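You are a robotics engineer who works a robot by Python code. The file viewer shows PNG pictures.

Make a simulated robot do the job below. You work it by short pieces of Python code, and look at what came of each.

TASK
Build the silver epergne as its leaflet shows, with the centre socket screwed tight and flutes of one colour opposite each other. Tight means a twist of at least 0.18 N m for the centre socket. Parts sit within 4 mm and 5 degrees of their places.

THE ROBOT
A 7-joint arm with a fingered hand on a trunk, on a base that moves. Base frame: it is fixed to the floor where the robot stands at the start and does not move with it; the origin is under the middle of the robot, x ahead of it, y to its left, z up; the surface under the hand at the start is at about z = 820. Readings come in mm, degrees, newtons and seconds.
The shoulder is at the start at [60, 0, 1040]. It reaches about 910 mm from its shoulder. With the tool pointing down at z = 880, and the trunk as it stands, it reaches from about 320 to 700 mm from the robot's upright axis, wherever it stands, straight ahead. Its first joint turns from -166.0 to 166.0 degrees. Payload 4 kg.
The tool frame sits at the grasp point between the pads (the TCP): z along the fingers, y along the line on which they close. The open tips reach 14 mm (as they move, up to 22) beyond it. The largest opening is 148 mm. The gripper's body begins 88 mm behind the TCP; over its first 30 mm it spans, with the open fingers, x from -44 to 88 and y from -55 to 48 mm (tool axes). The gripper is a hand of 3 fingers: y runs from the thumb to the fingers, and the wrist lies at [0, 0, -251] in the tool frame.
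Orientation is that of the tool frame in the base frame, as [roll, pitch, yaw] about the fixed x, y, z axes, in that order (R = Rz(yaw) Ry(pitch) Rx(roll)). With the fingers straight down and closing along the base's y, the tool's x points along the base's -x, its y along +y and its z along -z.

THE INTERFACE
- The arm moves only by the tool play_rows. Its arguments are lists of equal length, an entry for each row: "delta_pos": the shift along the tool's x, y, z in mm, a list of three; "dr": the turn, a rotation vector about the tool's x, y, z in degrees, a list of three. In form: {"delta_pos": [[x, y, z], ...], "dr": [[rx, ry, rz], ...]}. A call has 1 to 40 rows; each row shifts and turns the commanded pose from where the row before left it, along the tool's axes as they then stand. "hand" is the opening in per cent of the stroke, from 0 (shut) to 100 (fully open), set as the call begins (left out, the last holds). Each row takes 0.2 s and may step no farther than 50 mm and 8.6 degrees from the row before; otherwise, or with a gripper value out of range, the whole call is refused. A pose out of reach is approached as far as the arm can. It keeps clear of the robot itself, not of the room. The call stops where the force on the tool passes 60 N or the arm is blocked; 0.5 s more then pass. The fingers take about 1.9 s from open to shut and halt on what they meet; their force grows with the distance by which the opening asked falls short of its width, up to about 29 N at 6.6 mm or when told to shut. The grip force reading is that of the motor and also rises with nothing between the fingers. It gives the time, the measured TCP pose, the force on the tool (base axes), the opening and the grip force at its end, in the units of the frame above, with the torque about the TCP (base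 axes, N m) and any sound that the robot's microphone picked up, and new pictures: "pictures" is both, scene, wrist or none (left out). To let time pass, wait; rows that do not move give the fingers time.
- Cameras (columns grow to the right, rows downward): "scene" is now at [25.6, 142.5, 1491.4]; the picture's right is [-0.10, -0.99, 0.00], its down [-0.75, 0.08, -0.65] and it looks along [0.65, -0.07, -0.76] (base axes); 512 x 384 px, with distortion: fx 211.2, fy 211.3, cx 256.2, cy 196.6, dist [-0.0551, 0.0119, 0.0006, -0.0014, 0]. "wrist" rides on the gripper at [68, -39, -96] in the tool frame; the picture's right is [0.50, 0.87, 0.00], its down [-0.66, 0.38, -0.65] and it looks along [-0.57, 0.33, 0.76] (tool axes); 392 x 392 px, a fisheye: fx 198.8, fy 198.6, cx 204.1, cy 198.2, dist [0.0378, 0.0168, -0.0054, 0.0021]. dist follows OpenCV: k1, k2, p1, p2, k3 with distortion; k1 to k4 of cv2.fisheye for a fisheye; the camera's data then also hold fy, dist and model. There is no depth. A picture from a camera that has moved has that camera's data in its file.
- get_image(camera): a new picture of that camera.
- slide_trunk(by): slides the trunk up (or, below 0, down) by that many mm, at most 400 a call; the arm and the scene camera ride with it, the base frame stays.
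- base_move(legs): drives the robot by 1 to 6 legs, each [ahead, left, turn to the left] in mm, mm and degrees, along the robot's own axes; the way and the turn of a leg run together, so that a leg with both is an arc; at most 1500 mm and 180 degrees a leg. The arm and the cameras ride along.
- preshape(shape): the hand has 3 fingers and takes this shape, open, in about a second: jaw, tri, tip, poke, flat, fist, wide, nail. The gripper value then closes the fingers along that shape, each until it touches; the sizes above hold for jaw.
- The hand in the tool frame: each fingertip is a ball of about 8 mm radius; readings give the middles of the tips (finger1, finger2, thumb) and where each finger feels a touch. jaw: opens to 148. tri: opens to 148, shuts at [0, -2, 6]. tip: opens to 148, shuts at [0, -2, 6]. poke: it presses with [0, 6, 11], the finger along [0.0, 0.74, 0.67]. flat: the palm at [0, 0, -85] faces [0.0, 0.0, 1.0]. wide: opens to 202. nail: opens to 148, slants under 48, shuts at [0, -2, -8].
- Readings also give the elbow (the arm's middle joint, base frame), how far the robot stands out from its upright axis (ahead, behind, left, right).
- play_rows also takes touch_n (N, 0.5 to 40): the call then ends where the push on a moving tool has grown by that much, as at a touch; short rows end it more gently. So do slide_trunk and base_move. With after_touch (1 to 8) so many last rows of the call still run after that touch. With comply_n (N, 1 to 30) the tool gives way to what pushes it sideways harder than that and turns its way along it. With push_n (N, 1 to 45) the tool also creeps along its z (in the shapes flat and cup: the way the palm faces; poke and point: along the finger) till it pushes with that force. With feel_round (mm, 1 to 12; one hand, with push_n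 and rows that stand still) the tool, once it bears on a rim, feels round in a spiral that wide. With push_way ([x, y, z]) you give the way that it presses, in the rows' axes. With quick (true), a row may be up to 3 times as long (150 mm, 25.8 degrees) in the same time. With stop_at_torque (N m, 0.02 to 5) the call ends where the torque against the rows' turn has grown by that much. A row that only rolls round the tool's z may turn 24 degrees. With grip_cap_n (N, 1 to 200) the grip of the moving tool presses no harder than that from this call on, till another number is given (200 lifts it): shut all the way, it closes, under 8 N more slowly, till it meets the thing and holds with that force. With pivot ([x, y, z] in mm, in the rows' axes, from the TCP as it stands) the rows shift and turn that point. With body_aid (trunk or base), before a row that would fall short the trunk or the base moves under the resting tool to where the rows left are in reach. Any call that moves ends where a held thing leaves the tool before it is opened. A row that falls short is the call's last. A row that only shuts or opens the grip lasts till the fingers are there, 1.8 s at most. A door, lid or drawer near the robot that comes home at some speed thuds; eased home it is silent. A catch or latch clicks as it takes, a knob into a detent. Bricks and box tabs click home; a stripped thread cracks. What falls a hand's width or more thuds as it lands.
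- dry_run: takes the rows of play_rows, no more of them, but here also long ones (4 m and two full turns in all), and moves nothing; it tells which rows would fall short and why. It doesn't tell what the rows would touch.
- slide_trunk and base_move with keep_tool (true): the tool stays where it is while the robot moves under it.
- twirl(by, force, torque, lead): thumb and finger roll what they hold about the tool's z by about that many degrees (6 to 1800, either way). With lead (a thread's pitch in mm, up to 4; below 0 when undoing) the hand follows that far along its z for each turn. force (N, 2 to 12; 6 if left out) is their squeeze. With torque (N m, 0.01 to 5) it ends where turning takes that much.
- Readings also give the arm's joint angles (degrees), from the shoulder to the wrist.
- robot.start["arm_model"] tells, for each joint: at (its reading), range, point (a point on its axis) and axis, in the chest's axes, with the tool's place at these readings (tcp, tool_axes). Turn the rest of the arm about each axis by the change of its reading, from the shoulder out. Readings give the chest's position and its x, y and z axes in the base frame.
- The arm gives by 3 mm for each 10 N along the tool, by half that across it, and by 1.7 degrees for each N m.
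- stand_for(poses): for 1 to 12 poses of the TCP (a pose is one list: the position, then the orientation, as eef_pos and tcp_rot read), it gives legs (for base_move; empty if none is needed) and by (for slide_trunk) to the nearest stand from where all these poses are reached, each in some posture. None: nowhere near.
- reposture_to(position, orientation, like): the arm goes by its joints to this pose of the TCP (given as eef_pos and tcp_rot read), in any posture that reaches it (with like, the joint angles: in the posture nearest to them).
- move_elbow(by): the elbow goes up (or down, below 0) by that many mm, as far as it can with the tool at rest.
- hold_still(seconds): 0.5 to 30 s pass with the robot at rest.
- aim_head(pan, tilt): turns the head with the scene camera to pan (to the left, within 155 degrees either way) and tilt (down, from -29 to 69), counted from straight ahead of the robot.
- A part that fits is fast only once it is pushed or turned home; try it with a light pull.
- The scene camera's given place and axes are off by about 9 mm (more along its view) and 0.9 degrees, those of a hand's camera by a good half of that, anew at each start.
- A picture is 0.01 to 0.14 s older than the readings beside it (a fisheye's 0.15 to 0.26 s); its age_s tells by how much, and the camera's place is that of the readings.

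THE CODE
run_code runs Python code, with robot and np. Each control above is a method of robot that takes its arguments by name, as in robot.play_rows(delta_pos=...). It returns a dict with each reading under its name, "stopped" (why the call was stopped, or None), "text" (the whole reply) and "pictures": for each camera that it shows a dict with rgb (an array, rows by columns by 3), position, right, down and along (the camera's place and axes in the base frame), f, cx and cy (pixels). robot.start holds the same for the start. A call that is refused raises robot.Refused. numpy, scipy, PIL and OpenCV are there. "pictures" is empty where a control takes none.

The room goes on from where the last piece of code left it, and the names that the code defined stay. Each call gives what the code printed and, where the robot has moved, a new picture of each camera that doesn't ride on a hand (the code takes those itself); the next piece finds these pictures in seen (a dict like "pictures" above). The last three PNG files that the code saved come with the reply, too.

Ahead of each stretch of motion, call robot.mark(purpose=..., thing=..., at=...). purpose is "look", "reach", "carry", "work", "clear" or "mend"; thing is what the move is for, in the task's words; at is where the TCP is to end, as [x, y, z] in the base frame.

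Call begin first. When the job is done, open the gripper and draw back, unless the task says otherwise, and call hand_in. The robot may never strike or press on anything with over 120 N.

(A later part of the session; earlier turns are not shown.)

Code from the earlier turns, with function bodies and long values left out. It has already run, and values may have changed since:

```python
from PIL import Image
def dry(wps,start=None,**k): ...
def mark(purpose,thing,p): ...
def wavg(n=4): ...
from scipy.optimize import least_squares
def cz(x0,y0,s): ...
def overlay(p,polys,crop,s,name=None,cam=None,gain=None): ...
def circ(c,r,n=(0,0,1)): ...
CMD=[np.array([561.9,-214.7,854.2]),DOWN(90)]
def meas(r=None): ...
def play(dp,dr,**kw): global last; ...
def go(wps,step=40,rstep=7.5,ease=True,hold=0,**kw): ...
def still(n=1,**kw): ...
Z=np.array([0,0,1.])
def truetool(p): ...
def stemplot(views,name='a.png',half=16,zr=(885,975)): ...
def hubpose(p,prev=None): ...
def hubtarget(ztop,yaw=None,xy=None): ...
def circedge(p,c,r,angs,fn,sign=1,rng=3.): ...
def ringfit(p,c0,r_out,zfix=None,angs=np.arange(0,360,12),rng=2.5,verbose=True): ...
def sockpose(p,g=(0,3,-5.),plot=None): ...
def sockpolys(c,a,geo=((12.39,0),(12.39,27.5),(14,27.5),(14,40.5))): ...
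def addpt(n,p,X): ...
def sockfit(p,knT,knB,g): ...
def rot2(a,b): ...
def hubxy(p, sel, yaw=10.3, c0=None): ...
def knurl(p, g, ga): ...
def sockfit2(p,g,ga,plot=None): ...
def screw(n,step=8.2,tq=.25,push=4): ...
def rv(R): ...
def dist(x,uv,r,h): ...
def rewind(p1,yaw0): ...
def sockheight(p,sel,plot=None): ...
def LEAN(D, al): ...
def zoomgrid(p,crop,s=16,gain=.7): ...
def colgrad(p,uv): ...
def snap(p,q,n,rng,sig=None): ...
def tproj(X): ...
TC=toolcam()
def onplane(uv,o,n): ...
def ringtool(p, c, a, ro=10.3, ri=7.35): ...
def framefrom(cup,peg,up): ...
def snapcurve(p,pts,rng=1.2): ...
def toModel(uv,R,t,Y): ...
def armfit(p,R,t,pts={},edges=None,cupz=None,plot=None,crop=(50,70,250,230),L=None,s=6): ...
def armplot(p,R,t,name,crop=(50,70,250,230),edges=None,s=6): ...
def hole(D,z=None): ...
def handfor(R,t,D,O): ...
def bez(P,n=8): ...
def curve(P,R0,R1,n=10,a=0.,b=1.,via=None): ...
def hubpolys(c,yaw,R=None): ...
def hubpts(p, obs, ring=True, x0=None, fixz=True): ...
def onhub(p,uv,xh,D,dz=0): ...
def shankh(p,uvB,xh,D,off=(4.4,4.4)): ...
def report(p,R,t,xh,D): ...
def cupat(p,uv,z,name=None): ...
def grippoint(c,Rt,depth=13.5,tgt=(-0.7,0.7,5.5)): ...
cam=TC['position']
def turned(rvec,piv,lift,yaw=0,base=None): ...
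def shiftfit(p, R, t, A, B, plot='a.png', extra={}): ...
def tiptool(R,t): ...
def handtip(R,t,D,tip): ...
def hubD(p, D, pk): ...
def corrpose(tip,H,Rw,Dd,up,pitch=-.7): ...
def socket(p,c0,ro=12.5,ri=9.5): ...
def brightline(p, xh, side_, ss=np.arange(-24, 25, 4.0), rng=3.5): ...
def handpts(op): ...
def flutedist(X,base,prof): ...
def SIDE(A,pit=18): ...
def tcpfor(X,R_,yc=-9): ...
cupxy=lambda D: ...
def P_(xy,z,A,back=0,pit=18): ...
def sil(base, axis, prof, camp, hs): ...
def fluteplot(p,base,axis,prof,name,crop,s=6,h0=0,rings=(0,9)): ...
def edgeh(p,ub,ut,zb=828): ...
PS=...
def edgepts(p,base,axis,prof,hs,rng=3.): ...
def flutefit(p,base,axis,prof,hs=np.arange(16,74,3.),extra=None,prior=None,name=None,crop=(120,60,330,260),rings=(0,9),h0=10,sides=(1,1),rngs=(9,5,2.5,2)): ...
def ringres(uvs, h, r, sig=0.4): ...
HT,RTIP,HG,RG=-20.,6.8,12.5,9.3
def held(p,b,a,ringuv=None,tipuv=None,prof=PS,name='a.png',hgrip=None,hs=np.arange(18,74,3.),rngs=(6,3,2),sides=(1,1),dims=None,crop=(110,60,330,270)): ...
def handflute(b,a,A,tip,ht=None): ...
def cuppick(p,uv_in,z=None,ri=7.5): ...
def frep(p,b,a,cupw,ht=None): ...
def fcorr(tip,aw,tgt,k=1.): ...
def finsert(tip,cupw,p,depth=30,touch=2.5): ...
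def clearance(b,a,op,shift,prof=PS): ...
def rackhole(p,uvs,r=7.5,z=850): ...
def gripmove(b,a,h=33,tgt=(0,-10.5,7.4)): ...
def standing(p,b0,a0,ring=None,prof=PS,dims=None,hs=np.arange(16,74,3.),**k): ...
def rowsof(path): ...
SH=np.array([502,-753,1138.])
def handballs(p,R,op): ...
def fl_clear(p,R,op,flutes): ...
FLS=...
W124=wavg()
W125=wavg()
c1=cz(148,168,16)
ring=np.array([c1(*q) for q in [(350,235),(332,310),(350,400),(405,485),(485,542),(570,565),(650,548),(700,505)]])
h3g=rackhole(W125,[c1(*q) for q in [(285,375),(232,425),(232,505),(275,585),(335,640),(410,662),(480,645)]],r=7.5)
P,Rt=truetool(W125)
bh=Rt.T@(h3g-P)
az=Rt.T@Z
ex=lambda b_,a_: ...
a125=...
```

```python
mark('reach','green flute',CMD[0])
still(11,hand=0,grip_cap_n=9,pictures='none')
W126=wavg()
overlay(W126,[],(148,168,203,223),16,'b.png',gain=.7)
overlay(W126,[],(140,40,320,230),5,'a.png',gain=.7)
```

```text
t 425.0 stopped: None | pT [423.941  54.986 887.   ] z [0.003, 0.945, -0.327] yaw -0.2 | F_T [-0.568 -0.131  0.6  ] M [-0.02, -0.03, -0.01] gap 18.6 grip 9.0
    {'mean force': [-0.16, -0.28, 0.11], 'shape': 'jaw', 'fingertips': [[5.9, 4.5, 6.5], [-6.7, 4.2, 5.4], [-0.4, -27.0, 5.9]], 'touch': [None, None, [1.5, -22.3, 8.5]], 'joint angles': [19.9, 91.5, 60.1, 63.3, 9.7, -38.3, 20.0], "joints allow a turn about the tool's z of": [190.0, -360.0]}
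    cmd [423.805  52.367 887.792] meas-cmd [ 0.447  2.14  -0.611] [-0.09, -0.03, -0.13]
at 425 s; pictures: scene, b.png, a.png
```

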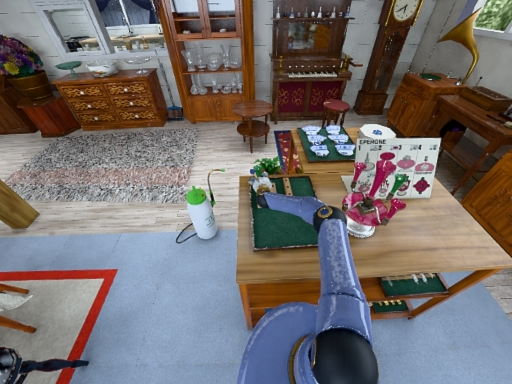

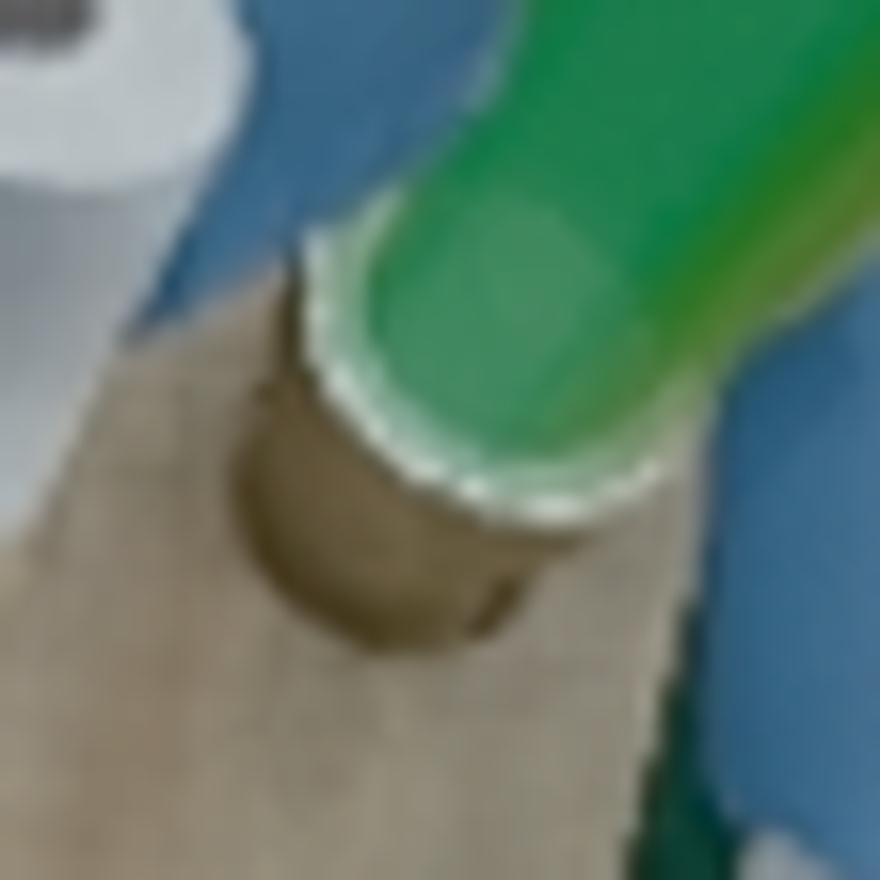

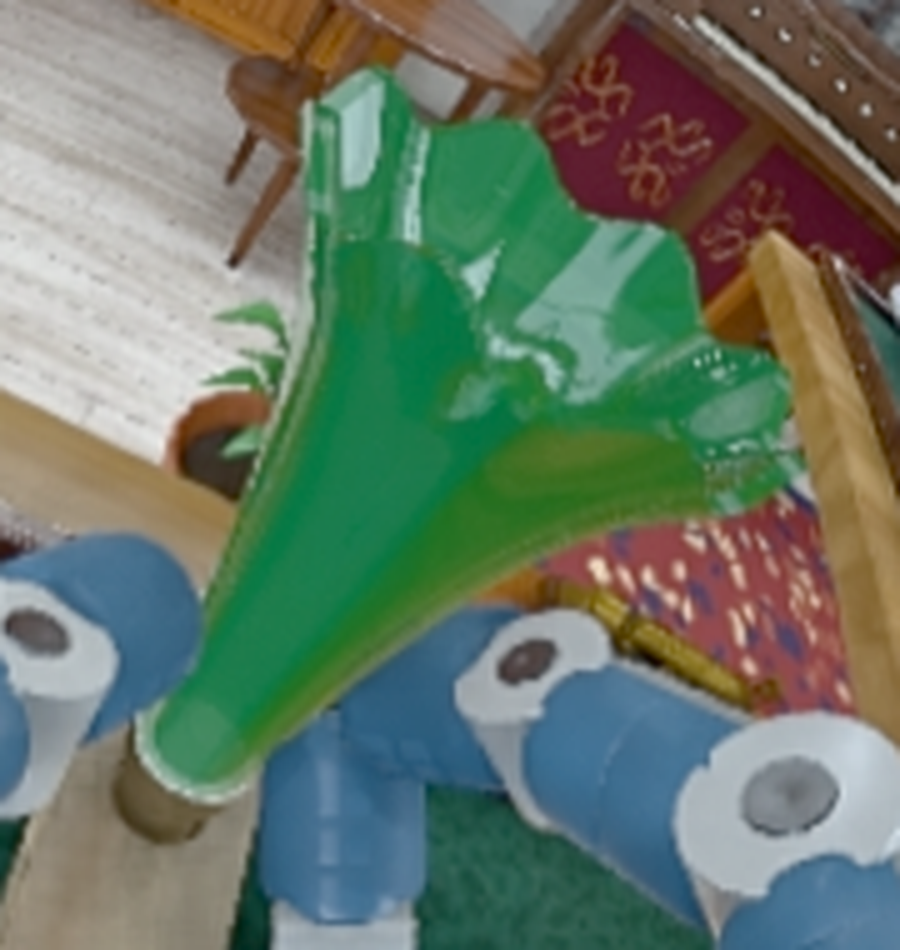

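```python
c1=cz(148,168,16)
ring=np.array([c1(*q) for q in [(305,240),(300,315),(328,400),(390,468),(465,513),(545,530),(620,512),(668,472)]])
h3h=rackhole(W126,[c1(*q) for q in [(228,465),(240,535),(290,605),(350,648),(420,660),(490,638),(525,595)]],r=7.5)
P,Rt=truetool(W126); bh=Rt.T@(h3h-P); az=Rt.T@Z; print(P,bh,'upright at tips',bh-az*bh[0]/az[0])
ex=lambda b_,a_:np.r_[(b_-bh)/.6,ringres(ring,HG,RG,.3)(b_,a_)]
b126,a126=flutefit(W126,bh,Rt.T@np.array([0,.05,1]),PS,extra=ex,name='a.png',rngs=(5,3,2),rings=(0,HG),crop=(140,40,320,230),hs=np.arange(30,76,3.))
print('lean',np.degrees(Rt@a126)[:2])
for i in list(range(80,99))+[112,113,114,115]:
    if 'b%d'%i in globals() and 'a%d'%i in globals():
        b_,a_=globals()['b%d'%i],globals()['a%d'%i]
        try: print(i,b_-a_*b_[0]/a_[0],a_)
        except Exception as e: pass
ims=[overlay(globals()[n],[],(130,130,290,230),4,gain=.7) for n in ('W96','W98','W112','W113','W123','W126')]
I=Image.new('RGB',(1280,1200)); [I.paste(im,(640*(i%2),400*(i//2))) for i,im in enumerate(ims)]; I.save('b.png')
```

```text
hole [414.68   59.154] [ 0.1 -0.  -0.2  0.1  0.1  0.1 -0.1]
[424.924  53.73  885.055] [-31.364 -10.253  16.565] upright at tips [  0.    -10.257   5.712]
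base [-31.002 -10.002  19.539] axis [ 0.952 -0.012 -0.307] at tips [  0.    -10.394   9.548] rms 1.03
lean [-0.679  1.225]
84 [-0.    -8.165  2.936] [ 0.916  0.011 -0.402]
85 [ 0.    -8.636  6.54 ] [ 0.944 -0.002 -0.331]
86 [ 0.    -8.994  5.693] [ 0.932  0.005 -0.362]
87 [ 0.    -9.643  6.906] [ 0.919 -0.017 -0.395]
88 [  0.    -10.114   7.16 ] [ 0.895 -0.025 -0.446]
89 [  0.    -10.258   6.737] [ 0.895 -0.027 -0.445]
90 [  0.    -10.325   6.749] [ 0.901 -0.038 -0.432]
92 [  0.    -11.628  64.183] [ 0.942 -0.    -0.334]
93 [  0.    -12.359   7.154] [ 0.944  0.008 -0.329]
94 [ 0.    -9.412  6.406] [ 0.935  0.044 -0.351]
95 [-0.    -8.966  6.633] [ 0.93  -0.008 -0.367]
96 [ 0.    -9.9    5.745] [ 0.901  0.002 -0.434]
97 [ 0.    -9.985  5.862] [ 0.896 -0.007 -0.444]
112 [ -0.    -10.298   8.712] [ 0.925 -0.049 -0.378]
113 [ 0.    -9.526 10.499] [ 0.919 -0.053 -0.39 ]
114 [ 0.   -9.07 10.18] [ 0.918 -0.041 -0.394]
115 [ 0.    -8.623 10.214] [ 0.914 -0.051 -0.402]
at 425 s; pictures: a.png, b.png
```

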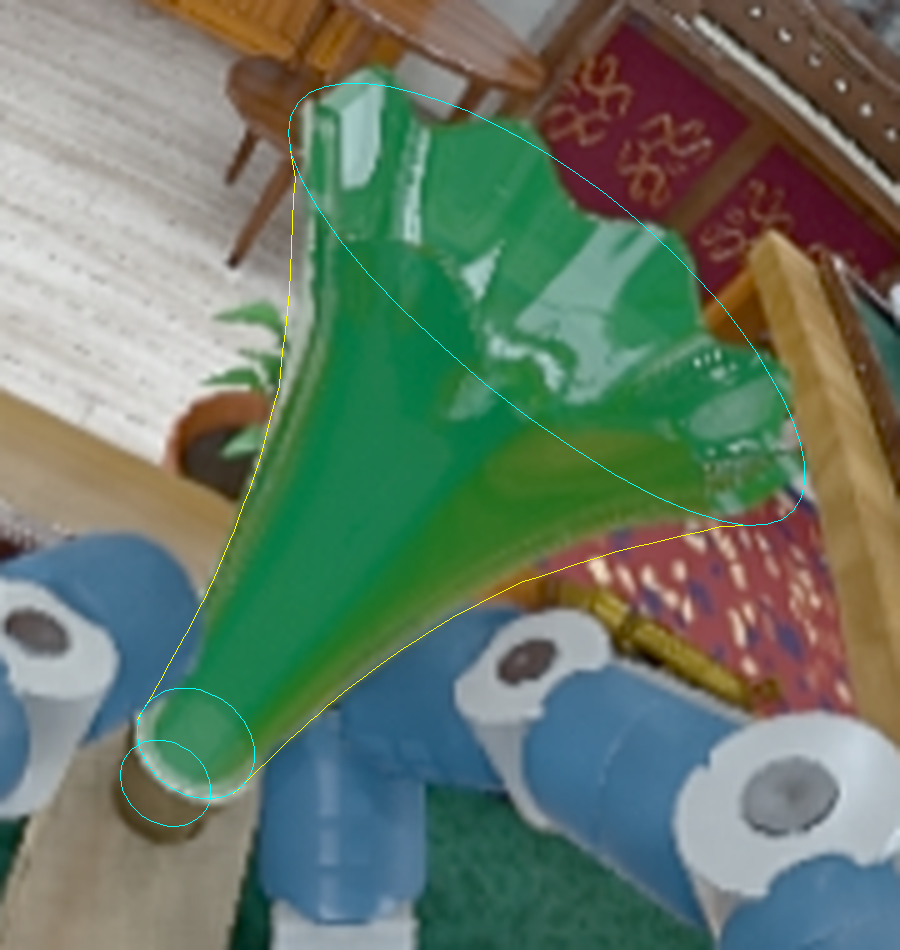

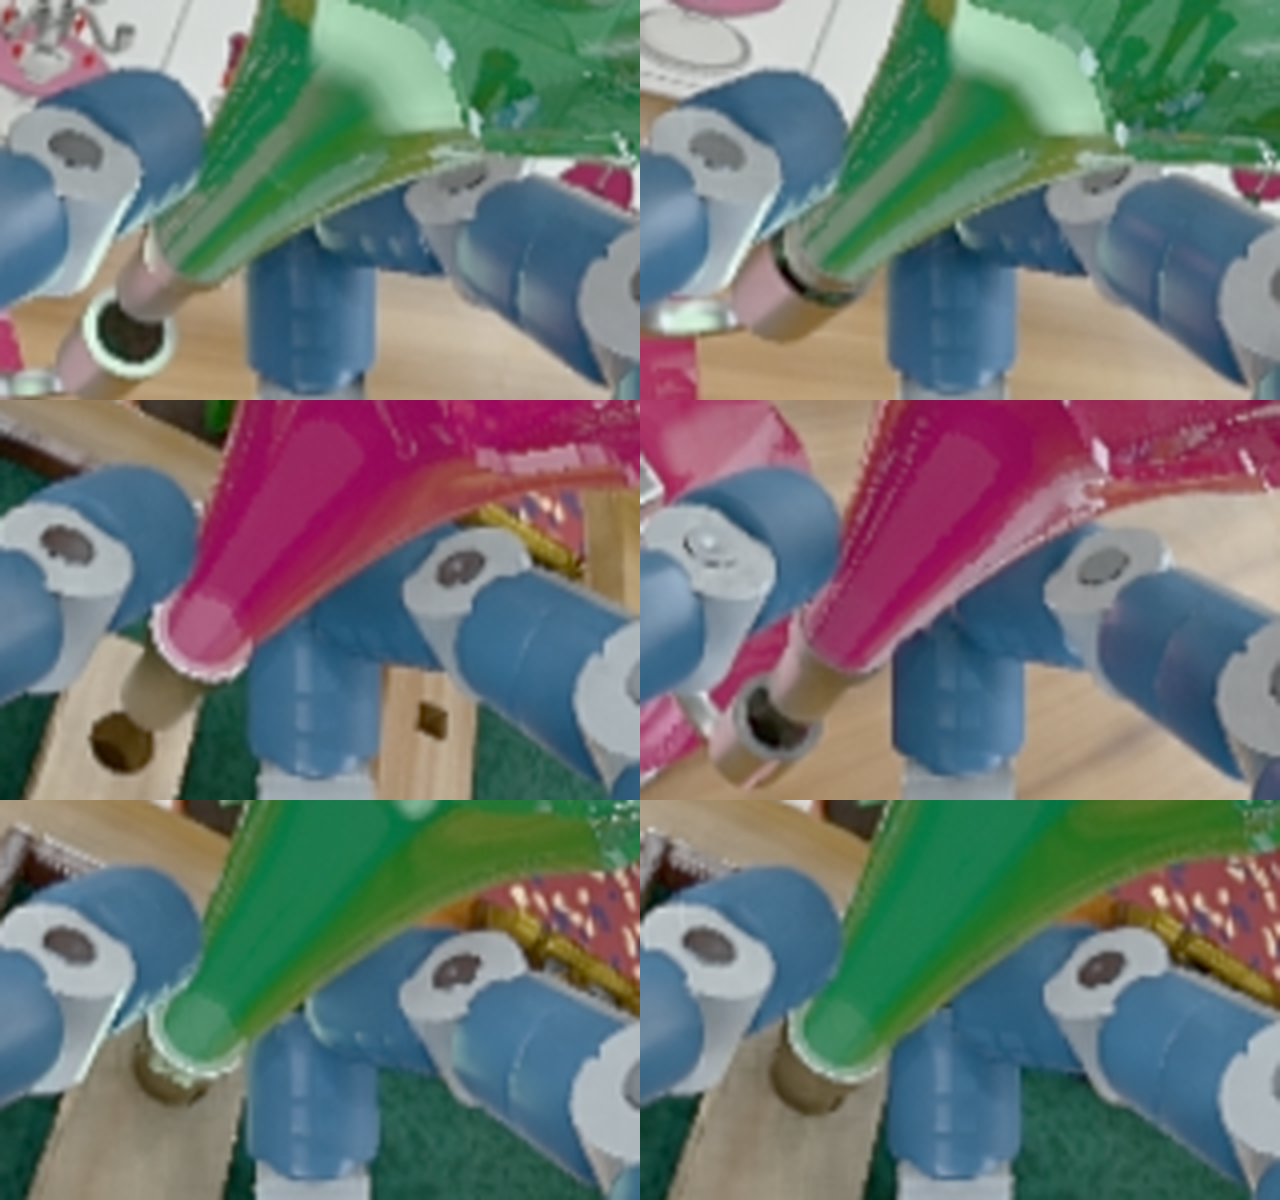

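```python
mark('carry','green flute',CMD[0]+[0,0,38])
go([(CMD[0]+[0,0,14],CMD[1])],step=4.8,touch_n=3.5,pictures='none')
W127=wavg()
ims=[overlay(globals()[n],[],(140,40,320,230),4,gain=.7) for n in ('W126','W127')]
I=Image.new('RGB',(1440,760)); [I.paste(im,(720*i,0)) for i,im in enumerate(ims)]; I.save('a.png')
overlay(W127,[],(148,168,203,223),16,'b.png',gain=.7)
```

```text
t 426.3 stopped: None | pT [424.046  53.691 901.2  ] z [0.003, 0.945, -0.327] yaw -0.2 | F_T [ 0.   0.  -0.4] M [0.0, 0.01, -0.05] gap 18.6 grip 9.2
    {'shape': 'jaw', 'fingertips': [[5.9, 4.5, 6.5], [-6.7, 4.2, 5.4], [-0.4, -27.0, 5.9]], 'touch': [None, None, [0.4, -21.7, 7.9]], 'joint angles': [20.8, 90.5, 61.5, 64.8, 11.2, -38.9, 17.7], "joints allow a turn about the tool's z of": [200.0, -360.0]}
    cmd [423.805  52.367 901.792] meas-cmd [ 0.372  1.444 -0.001] [-0.06, -0.08, -0.17]
at 426 s; pictures: scene, a.png, b.png
```

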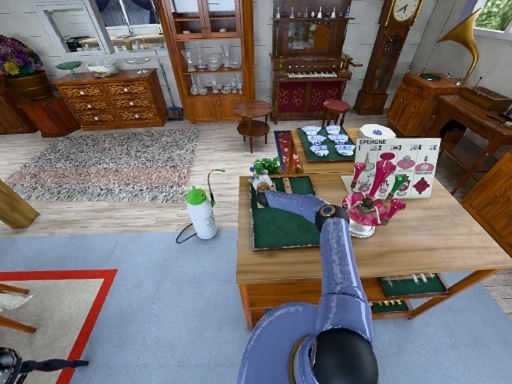

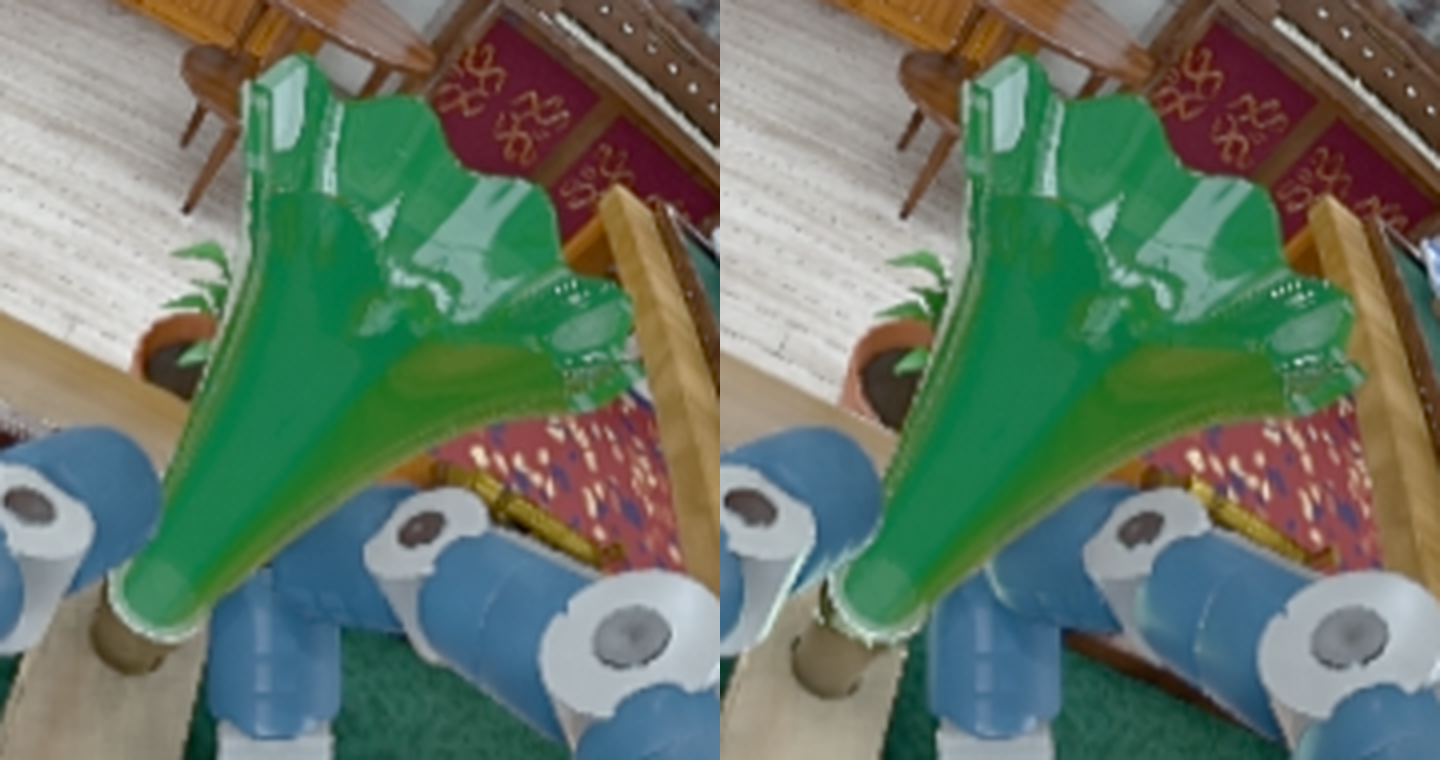

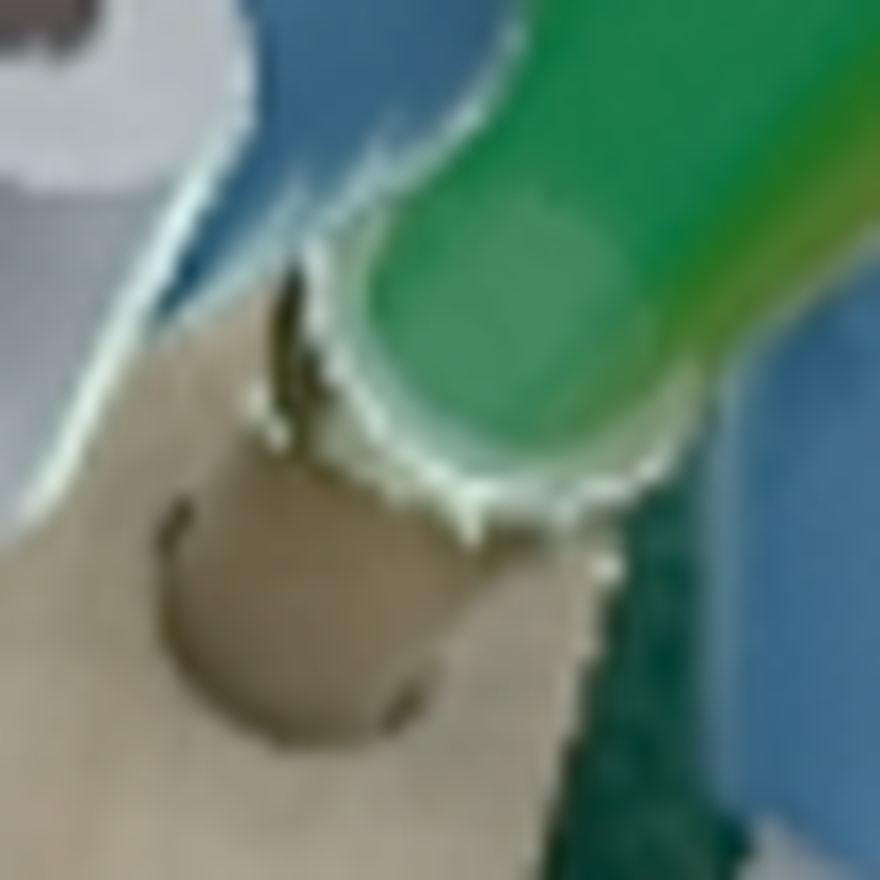

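```python
go([(CMD[0]+[0,0,23],CMD[1])],step=4.8,touch_n=3.5,pictures='none')
W128=wavg()
ims=[overlay(globals()[n],[],(140,40,320,230),4,gain=.7) for n in ('W127','W128')]
I=Image.new('RGB',(1440,760)); [I.paste(im,(720*i,0)) for i,im in enumerate(ims)]; I.save('a.png')
overlay(W128,[],(140,170,205,235),15,'b.png',gain=.7)
```

```text
t 427.9 stopped: None | pT [424.172  53.755 924.7  ] z [0.003, 0.946, -0.326] yaw -0.2 | F_T [ 0.033 -0.221 -1.   ] M [0.01, -0.01, -0.01] gap 18.6 grip 8.6
    {'shape': 'jaw', 'fingertips': [[5.9, 4.5, 6.5], [-6.7, 4.2, 5.4], [-0.4, -27.0, 5.9]], 'touch': [None, None, [0.5, -21.7, 8.4]], 'joint angles': [21.4, 87.6, 61.5, 66.9, 14.4, -39.3, 16.4], "joints allow a turn about the tool's z of": [200.0, -360.0]}
    cmd [423.805  52.367 924.792] meas-cmd [ 0.411  1.433 -0.111] [-0.04, -0.03, -0.2]
at 428 s; pictures: scene, a.png, b.png
```

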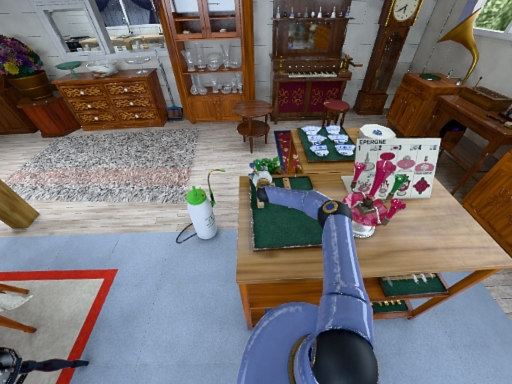

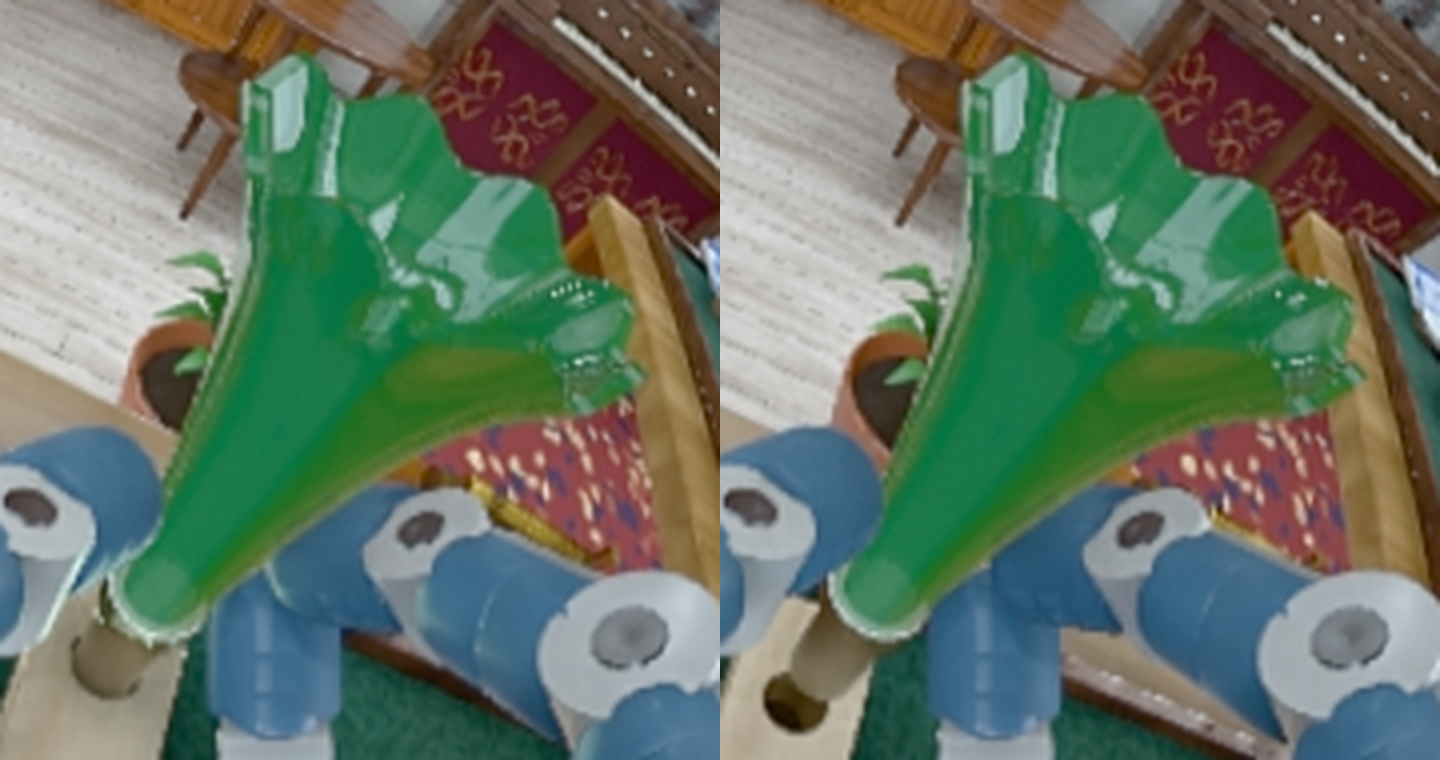

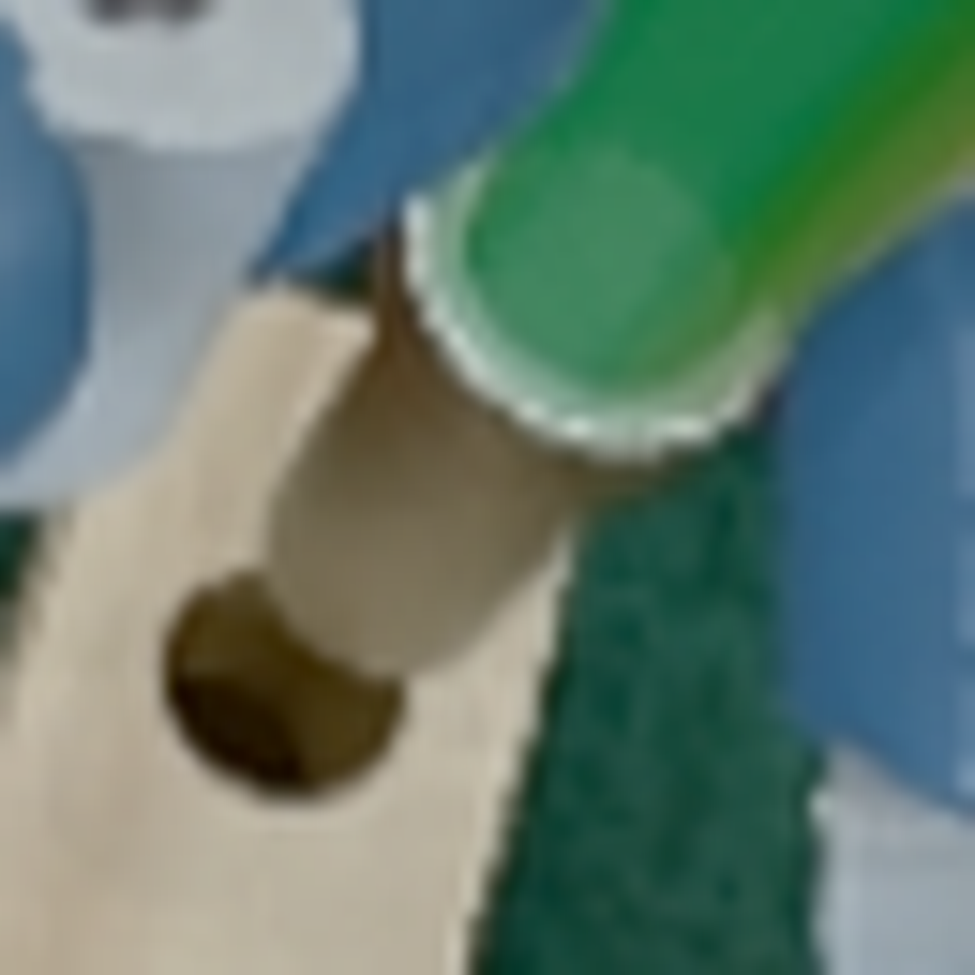

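```python
c2=cz(140,170,15)
ring=np.array([c2(*q) for q in [(405,200),(402,265),(430,335),(485,398),(555,442),(635,458),(710,445),(758,405)]])
tipuv=np.array([c2(*q) for q in [(267,530),(272,585),(300,635),(350,668),(405,680),(455,665)]])
b128,a128=held(W128,b126,a126,ring,tipuv,hgrip=33,hs=np.arange(30,76,3.))
CL=np.array([737.5,-254.,986.5])
pT_,RT_b=handflute(b128,a128,70,CL+[0,0,11]); print(pT_,RT_b)
s0=CMD[0].copy()
path=curve([s0,s0+[5,-70,55],[540,-190,1065],[690,-275,1085],pT_+[-4,-1,22],pT_],CMD[1],RT_b,n=20,a=.15,b=.85)
FLS.pop('cupL')
for q,R_ in path: print(np.round(q),np.round(q+R_@(b128+HT*a128)),int(np.linalg.norm(q-R_[:,2]*251-SH)),fl_clear(q,R_,10,FLS))
d=dry(path+[(pT_+[0,0,-38],RT_b),(pT_+[0,0,-38]+RT_b@[-5,1.5,-50],RT_b)],start=CMD,step=32)
```

```text
base [-28.041 -10.366  16.709] axis [ 0.949 -0.025 -0.315] at tips [  0.    -11.098   7.39 ] rms 1.01
h at tips 29.6
[ 745.585 -264.401 1049.113] [[ 0.13   0.94   0.317]
 [ 0.288 -0.342  0.895]
 [ 0.949 -0.025 -0.315]]
[428.  33. 939.] [418.  39. 887.] 565 {'big': 377, 'near': 433, 'far': 331, 'right': 468}
[436.   9. 954.] [426.  15. 902.] 538 {'big': 362, 'near': 412, 'far': 319, 'right': 453}
[449. -17. 970.] [439. -11. 918.] 508 {'big': 340, 'near': 387, 'far': 305, 'right': 434}
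[465. -45. 985.] [456. -38. 933.] 478 {'big': 318, 'near': 362, 'far': 291, 'right': 417}
[ 485.  -73. 1000.] [475. -66. 948.] 447 {'big': 296, 'near': 335, 'far': 275, 'right': 399}
[ 506. -101. 1014.] [497. -93. 962.] 417 {'big': 273, 'near': 309, 'far': 260, 'right': 378}
[ 530. -127. 1026.] [ 520. -120.  974.] 390 {'big': 251, 'near': 282, 'far': 240, 'right': 357}
[ 554. -153. 1037.] [ 545. -145.  985.] 365 {'big': 227, 'near': 257, 'far': 221, 'right': 337}
[ 579. -176. 1046.] [ 570. -167.  995.] 344 {'big': 205, 'near': 233, 'far': 201, 'right': 317}
[ 604. -196. 1054.] [ 595. -188. 1002.] 328 {'big': 182, 'near': 208, 'far': 183, 'right': 294}
[ 628. -214. 1060.] [ 619. -205. 1008.] 315 {'big': 159, 'near': 185, 'far': 168, 'right': 273}
[ 650. -229. 1064.] [ 641. -220. 1013.] 307 {'big': 138, 'near': 165, 'far': 155, 'right': 251}
[ 671. -241. 1067.] [ 663. -232. 1015.] 302 {'big': 121, 'near': 147, 'far': 143, 'right': 232}
[ 690. -250. 1068.] [ 681. -241. 1016.] 300 {'big': 107, 'near': 132, 'far': 134, 'right': 215}
[ 706. -257. 1068.] [ 698. -247. 1016.] 300 {'big': 95, 'near': 120, 'far': 128, 'right': 201}
[ 720. -261. 1066.] [ 712. -251. 1014.] 301 {'big': 84, 'near': 110, 'far': 122, 'right': 189}
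[ 731. -264. 1063.] [ 723. -253. 1011.] 303 {'big': 76, 'near': 99, 'far': 118, 'right': 179}
[ 738. -265. 1059.] [ 730. -254. 1007.] 306 {'big': 70, 'near': 91, 'far': 115, 'right': 171}
[ 743. -265. 1054.] [ 735. -254. 1003.] 309 {'big': 66, 'near': 85, 'far': 112, 'right': 166}
[ 746. -264. 1049.] [ 738. -254.  998.] 311 {'big': 65, 'near': 81, 'far': 112, 'right': 164}
20 rows: every row is in reach
fingertips at the last pose, as now bent (base frame): [[795.0, -62.0, 1025.0], [793.0, -67.0, 1014.0], [763.0, -63.0, 1020.0]]
at 428 s; pictures: scene, a.png
```

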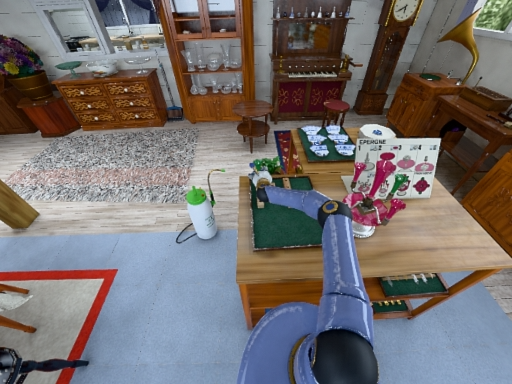

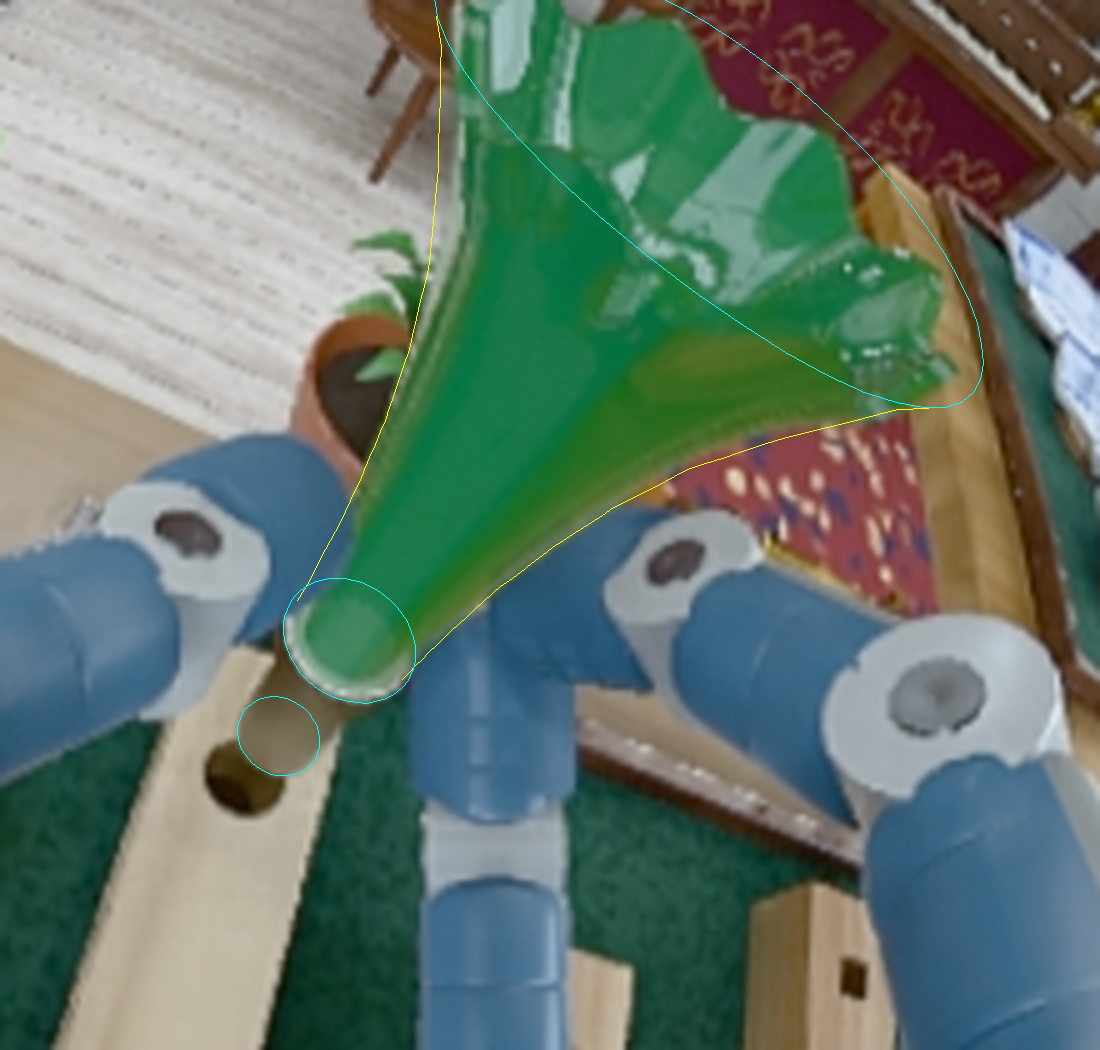

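```python
def heldfix(b,a,h,ring=None,tipuv=None,edges=None,free=False):
    def pose(x):
        a_=np.array([1,x[2],x[3]]); a_=a_/np.linalg.norm(a_); return np.array([0,x[0],x[1]])-(h+(x[4] if free else 0))*a_,a_
    def f(x):
        b_,a_=pose(x); o=[[x[4]/1.5]]
        if ring is not None: o.append(ringres(ring,HG,RG,.3)(b_,a_))
        if tipuv is not None: o.append(ringres(tipuv,HT,RTIP,.2)(b_,a_))
        if edges is not None:
            S=np.vstack([tproj(s) for s in sil(b_,a_,PS,cam,np.arange(13,92,.1))]); o.append([np.linalg.norm(S-e,axis=1).min()/.7 for e in edges])
        return np.concatenate(o)
    g=b-a*b[0]/a[0]; o=least_squares(f,[g[1],g[2],a[1]/a[0],a[2]/a[0],0.],diff_step=None,x_scale=[1,1,.02,.02,1]); b_,a_=pose(o.x); print(o.x,a_,'rms',np.sqrt(np.mean(o.fun**2))); return b_,a_
def heldplot(p,b,a,name='a.png',crop=(110,60,330,270)):
    L,R_=sil(b,a,PS,cam,np.arange(14,93,2.))
    overlay(p,[(L,'yellow'),(R_,'yellow'),(circ(b+HT*a,RTIP,a),'cyan'),(circ(b+HG*a,RG,a),'cyan'),(circ(b+93*a,25.5,a),'cyan')],crop,5,name,cam=TC,gain=.7)
c5=cz(110,60,5)
EG=np.array([c5(*q) for q in [(380,440),(410,350),(435,270),(452,180),(440,640),(500,590),(570,535),(640,490),(720,452),(800,428)]])
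b128,a128=heldfix(b128,a128,33.5,ring,tipuv,EG,free=True); heldplot(W128,b128,a128)
```

```text
[-10.344   9.61   -0.017  -0.31   -2.041] [ 0.955 -0.017 -0.296] rms 0.7867464781633637
at 428 s; pictures: a.png
```

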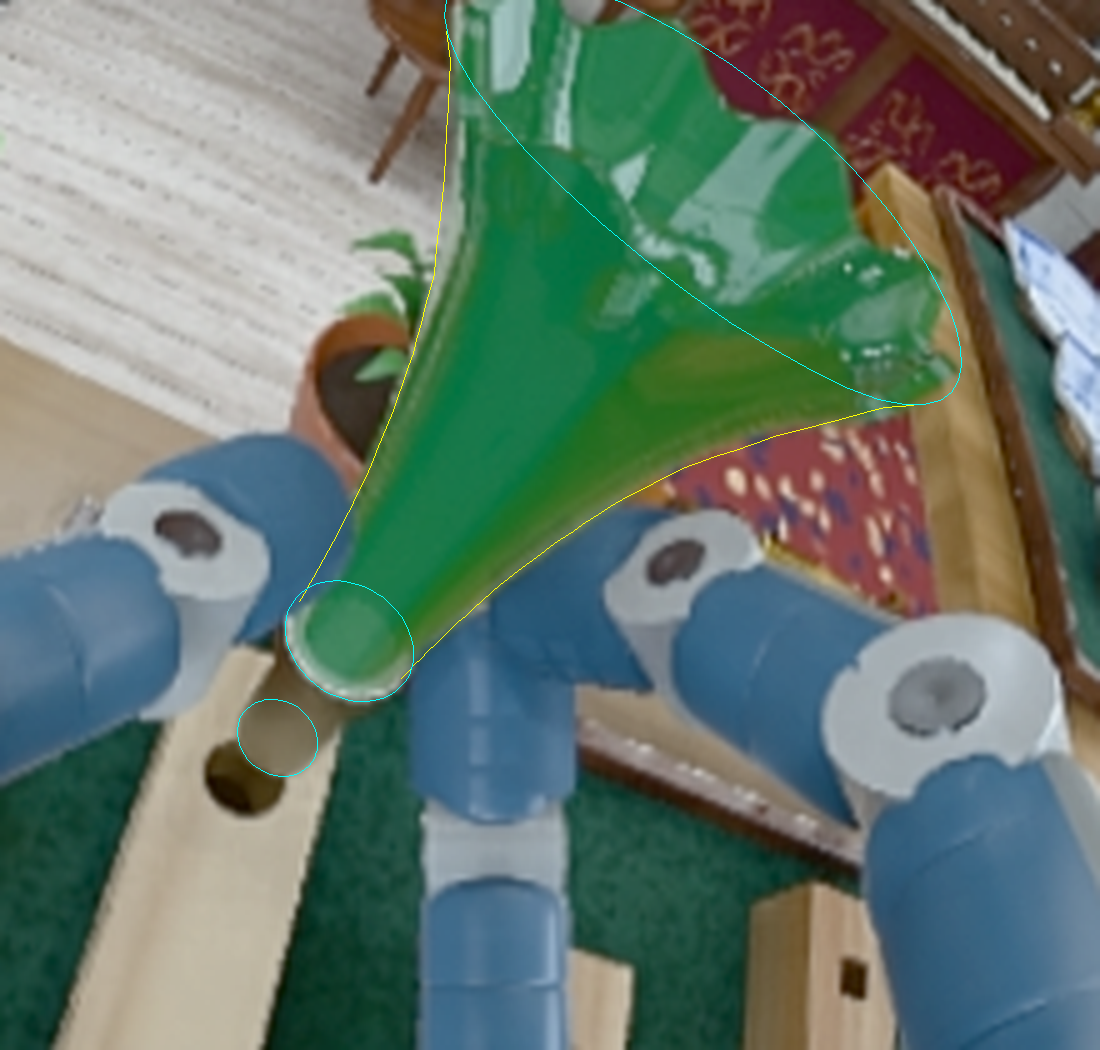

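```python
CZ2=985.
CL=np.array([737.5,-254.,CZ2])
pT_,RT_b=handflute(b128,a128,70,CL+[0,0,12])
path=curve([s0,s0+[5,-70,55],[540,-190,1065],[690,-275,1085],pT_+[-4,-1,22],pT_],CMD[1],RT_b,n=22,a=.15,b=.85)
dp,dr=rowsof([(s0+(path[0][0]-s0)*.35,CMD[1])]+path)
d=robot.dry_run(delta_pos=dp,dr=dr); print(d['text']); assert 'every row is in reach' in d['text']
mark('carry','green flute',pT_)
play(dp+[[0,0,0]],dr+[[0,0,0]],pictures='none')
W129=wavg()
overlay(W129,[(circ(CL,10.5),'cyan')],(0,0,392,392),3,'a.png',gain=.7)
overlay(W129,[],(135,175,200,240),15,'b.png',gain=.7)
```

```text
every row is in reach
fingertips at the last pose, as now bent (base frame): [[794.0, -15.0, 1054.0], [793.0, -20.0, 1043.0], [762.0, -16.0, 1049.0]]
t 433.0 stopped: None | pT [ 742.893 -265.249 1051.4  ] z [0.327, 0.899, -0.29] yaw -20.2 | F_T [ 0.378  0.193 -0.6  ] M [-0.01, 0.0, -0.06] gap 18.5 grip 8.7
    {'shape': 'jaw', 'fingertips': [[5.5, 5.0, 5.2], [-6.7, 4.2, 5.4], [-0.1, -26.8, 6.7]], 'touch': [None, None, [0.9, -21.2, 7.9]], 'joint angles': [92.5, 61.7, 73.4, 137.6, 8.3, -54.7, 27.5], "joints allow a turn about the tool's z of": [210.0, -360.0]}
    cmd [ 744.128 -266.177 1051.13 ] meas-cmd [-1.586  1.159  0.493] [0.19, -0.31, -0.25]
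at 433 s; pictures: scene, a.png, b.png
```

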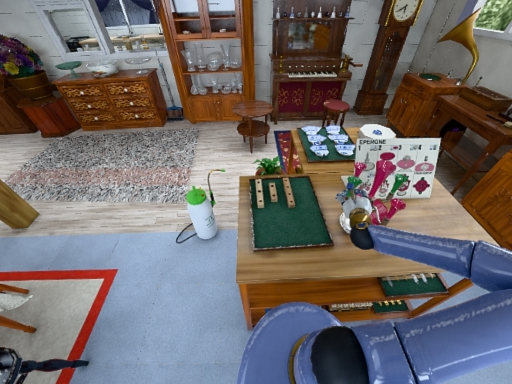

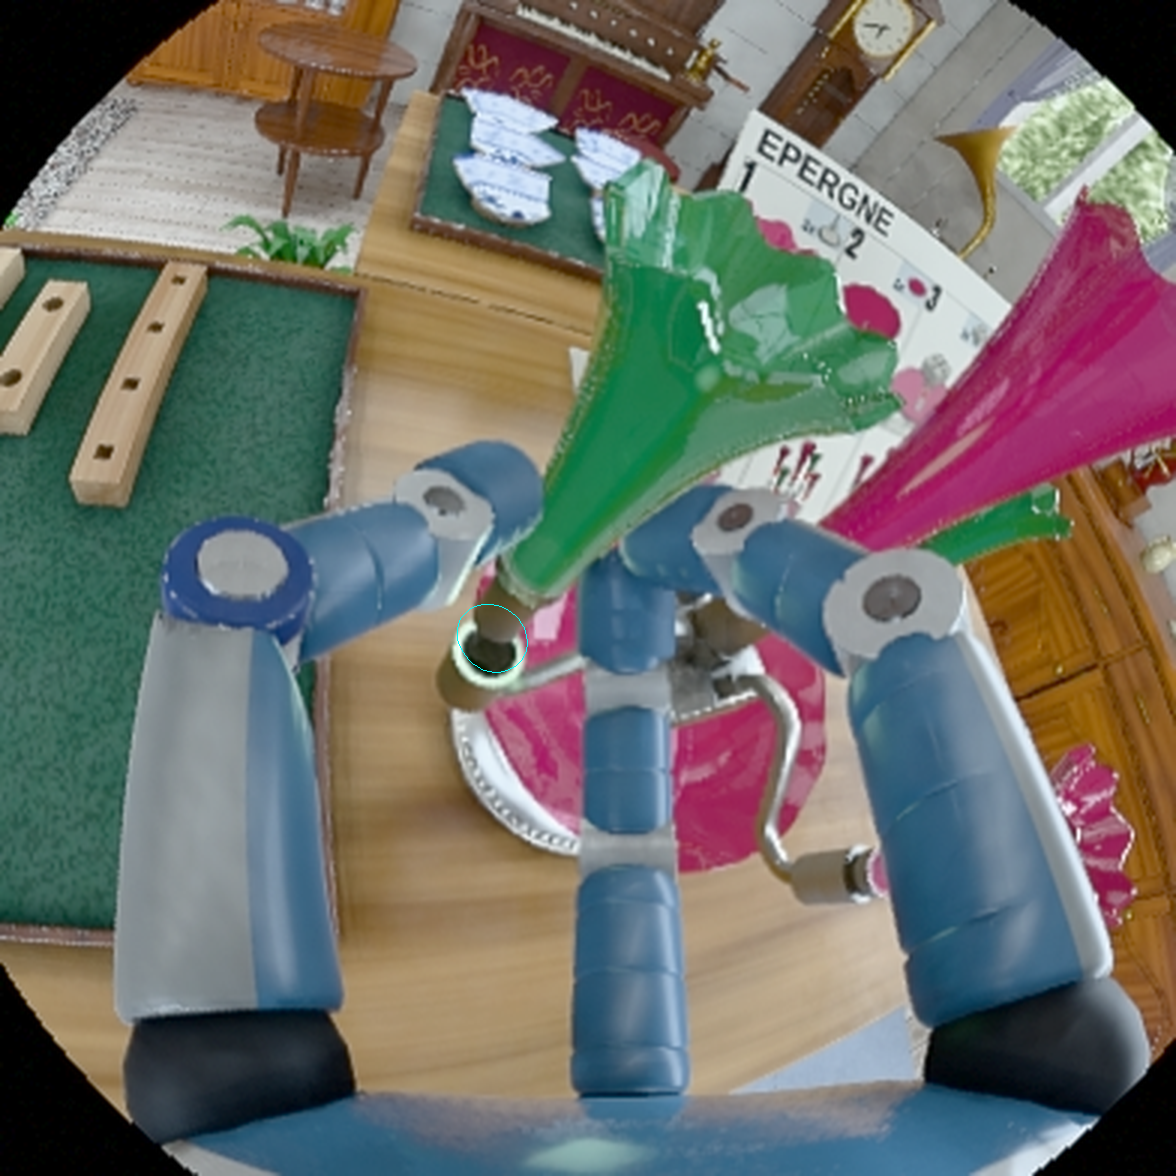

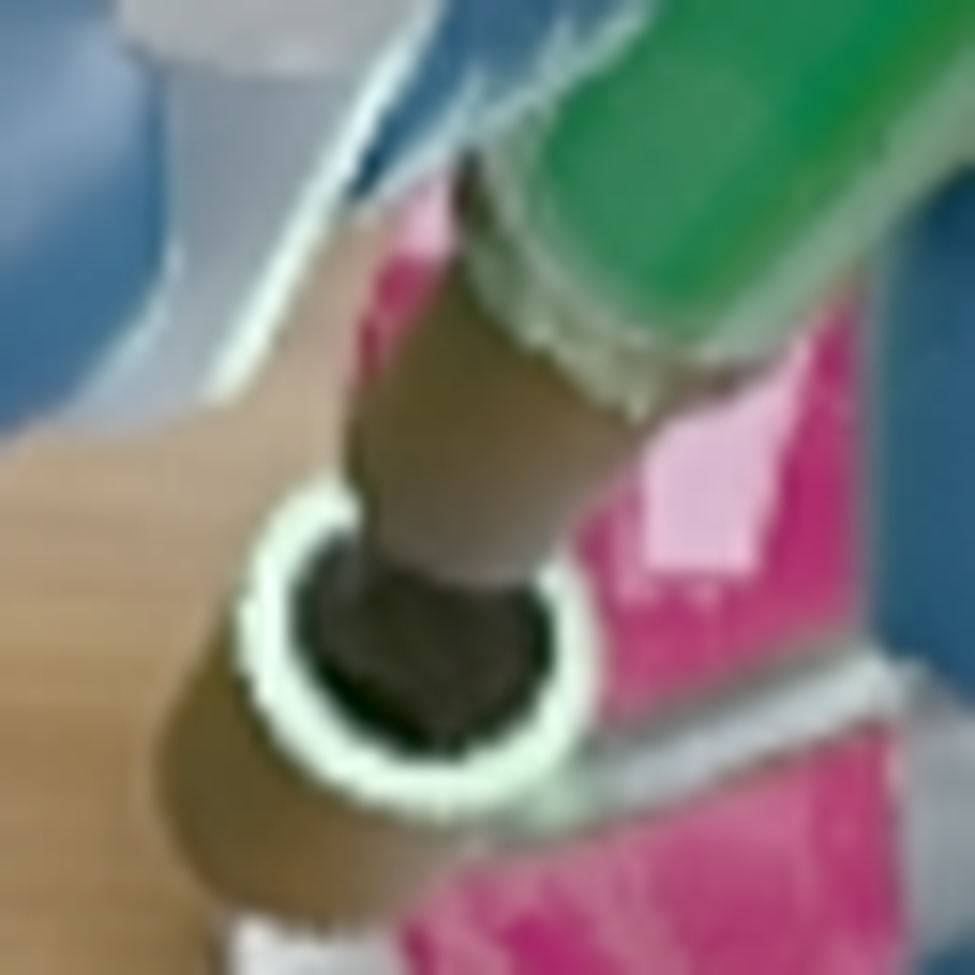

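```python
c2=cz(135,175,15); c3=cz(0,0,3)
tipuv=np.array([c2(*q) for q in [(345,440),(355,505),(385,552),(440,580),(495,586),(545,565)]])
EG=np.array([c3(*q) for q in [(560,440),(580,390),(598,335),(607,280),(590,568),(630,530),(680,495),(735,460),(790,440)]])
b129,a129=heldfix(b128,a128,31.8,None,tipuv,EG); heldplot(W129,b129,a129)
cin=[c2(*q) for q in [(335,528),(298,570),(290,625),(315,690),(370,745),(440,762),(505,740),(548,685),(553,625)]]
cout=[c2(*q) for q in [(320,478),(262,535),(235,620),(258,715),(330,790),(430,822),(510,808),(580,735),(600,660),(585,585)]]
s1=cuppick(W129,cin,z=CZ2,ri=7.5); s2=cuppick(W129,cout,z=CZ2,ri=10.5); print(s1,s2, cuppick(W129,cin,z=None,ri=7.5),cuppick(W129,cout,z=None,ri=10.5))
cw=(s1+s2)/2
tip,aw=frep(W129,b129,a129,cw); print(truetool(W129)[0],meas()[0])
```

```text
[-9.703 11.669 -0.006 -0.3   -0.   ] [ 0.958 -0.006 -0.288] rms 0.7448108745844138
[ 735.937 -258.306  985.011] [ 735.73  -258.768  985.021] [ 734.183 -260.29   990.416] [ 734.37  -260.269  989.141]
tip - cup [-0.005  5.886  9.61 ] lean (u,v) [0.543 0.157] ray per mm down [0.342 0.399]
[ 741.615 -266.346 1049.71 ] [ 742.542 -265.018 1051.623]
at 433 s; pictures: a.png
```

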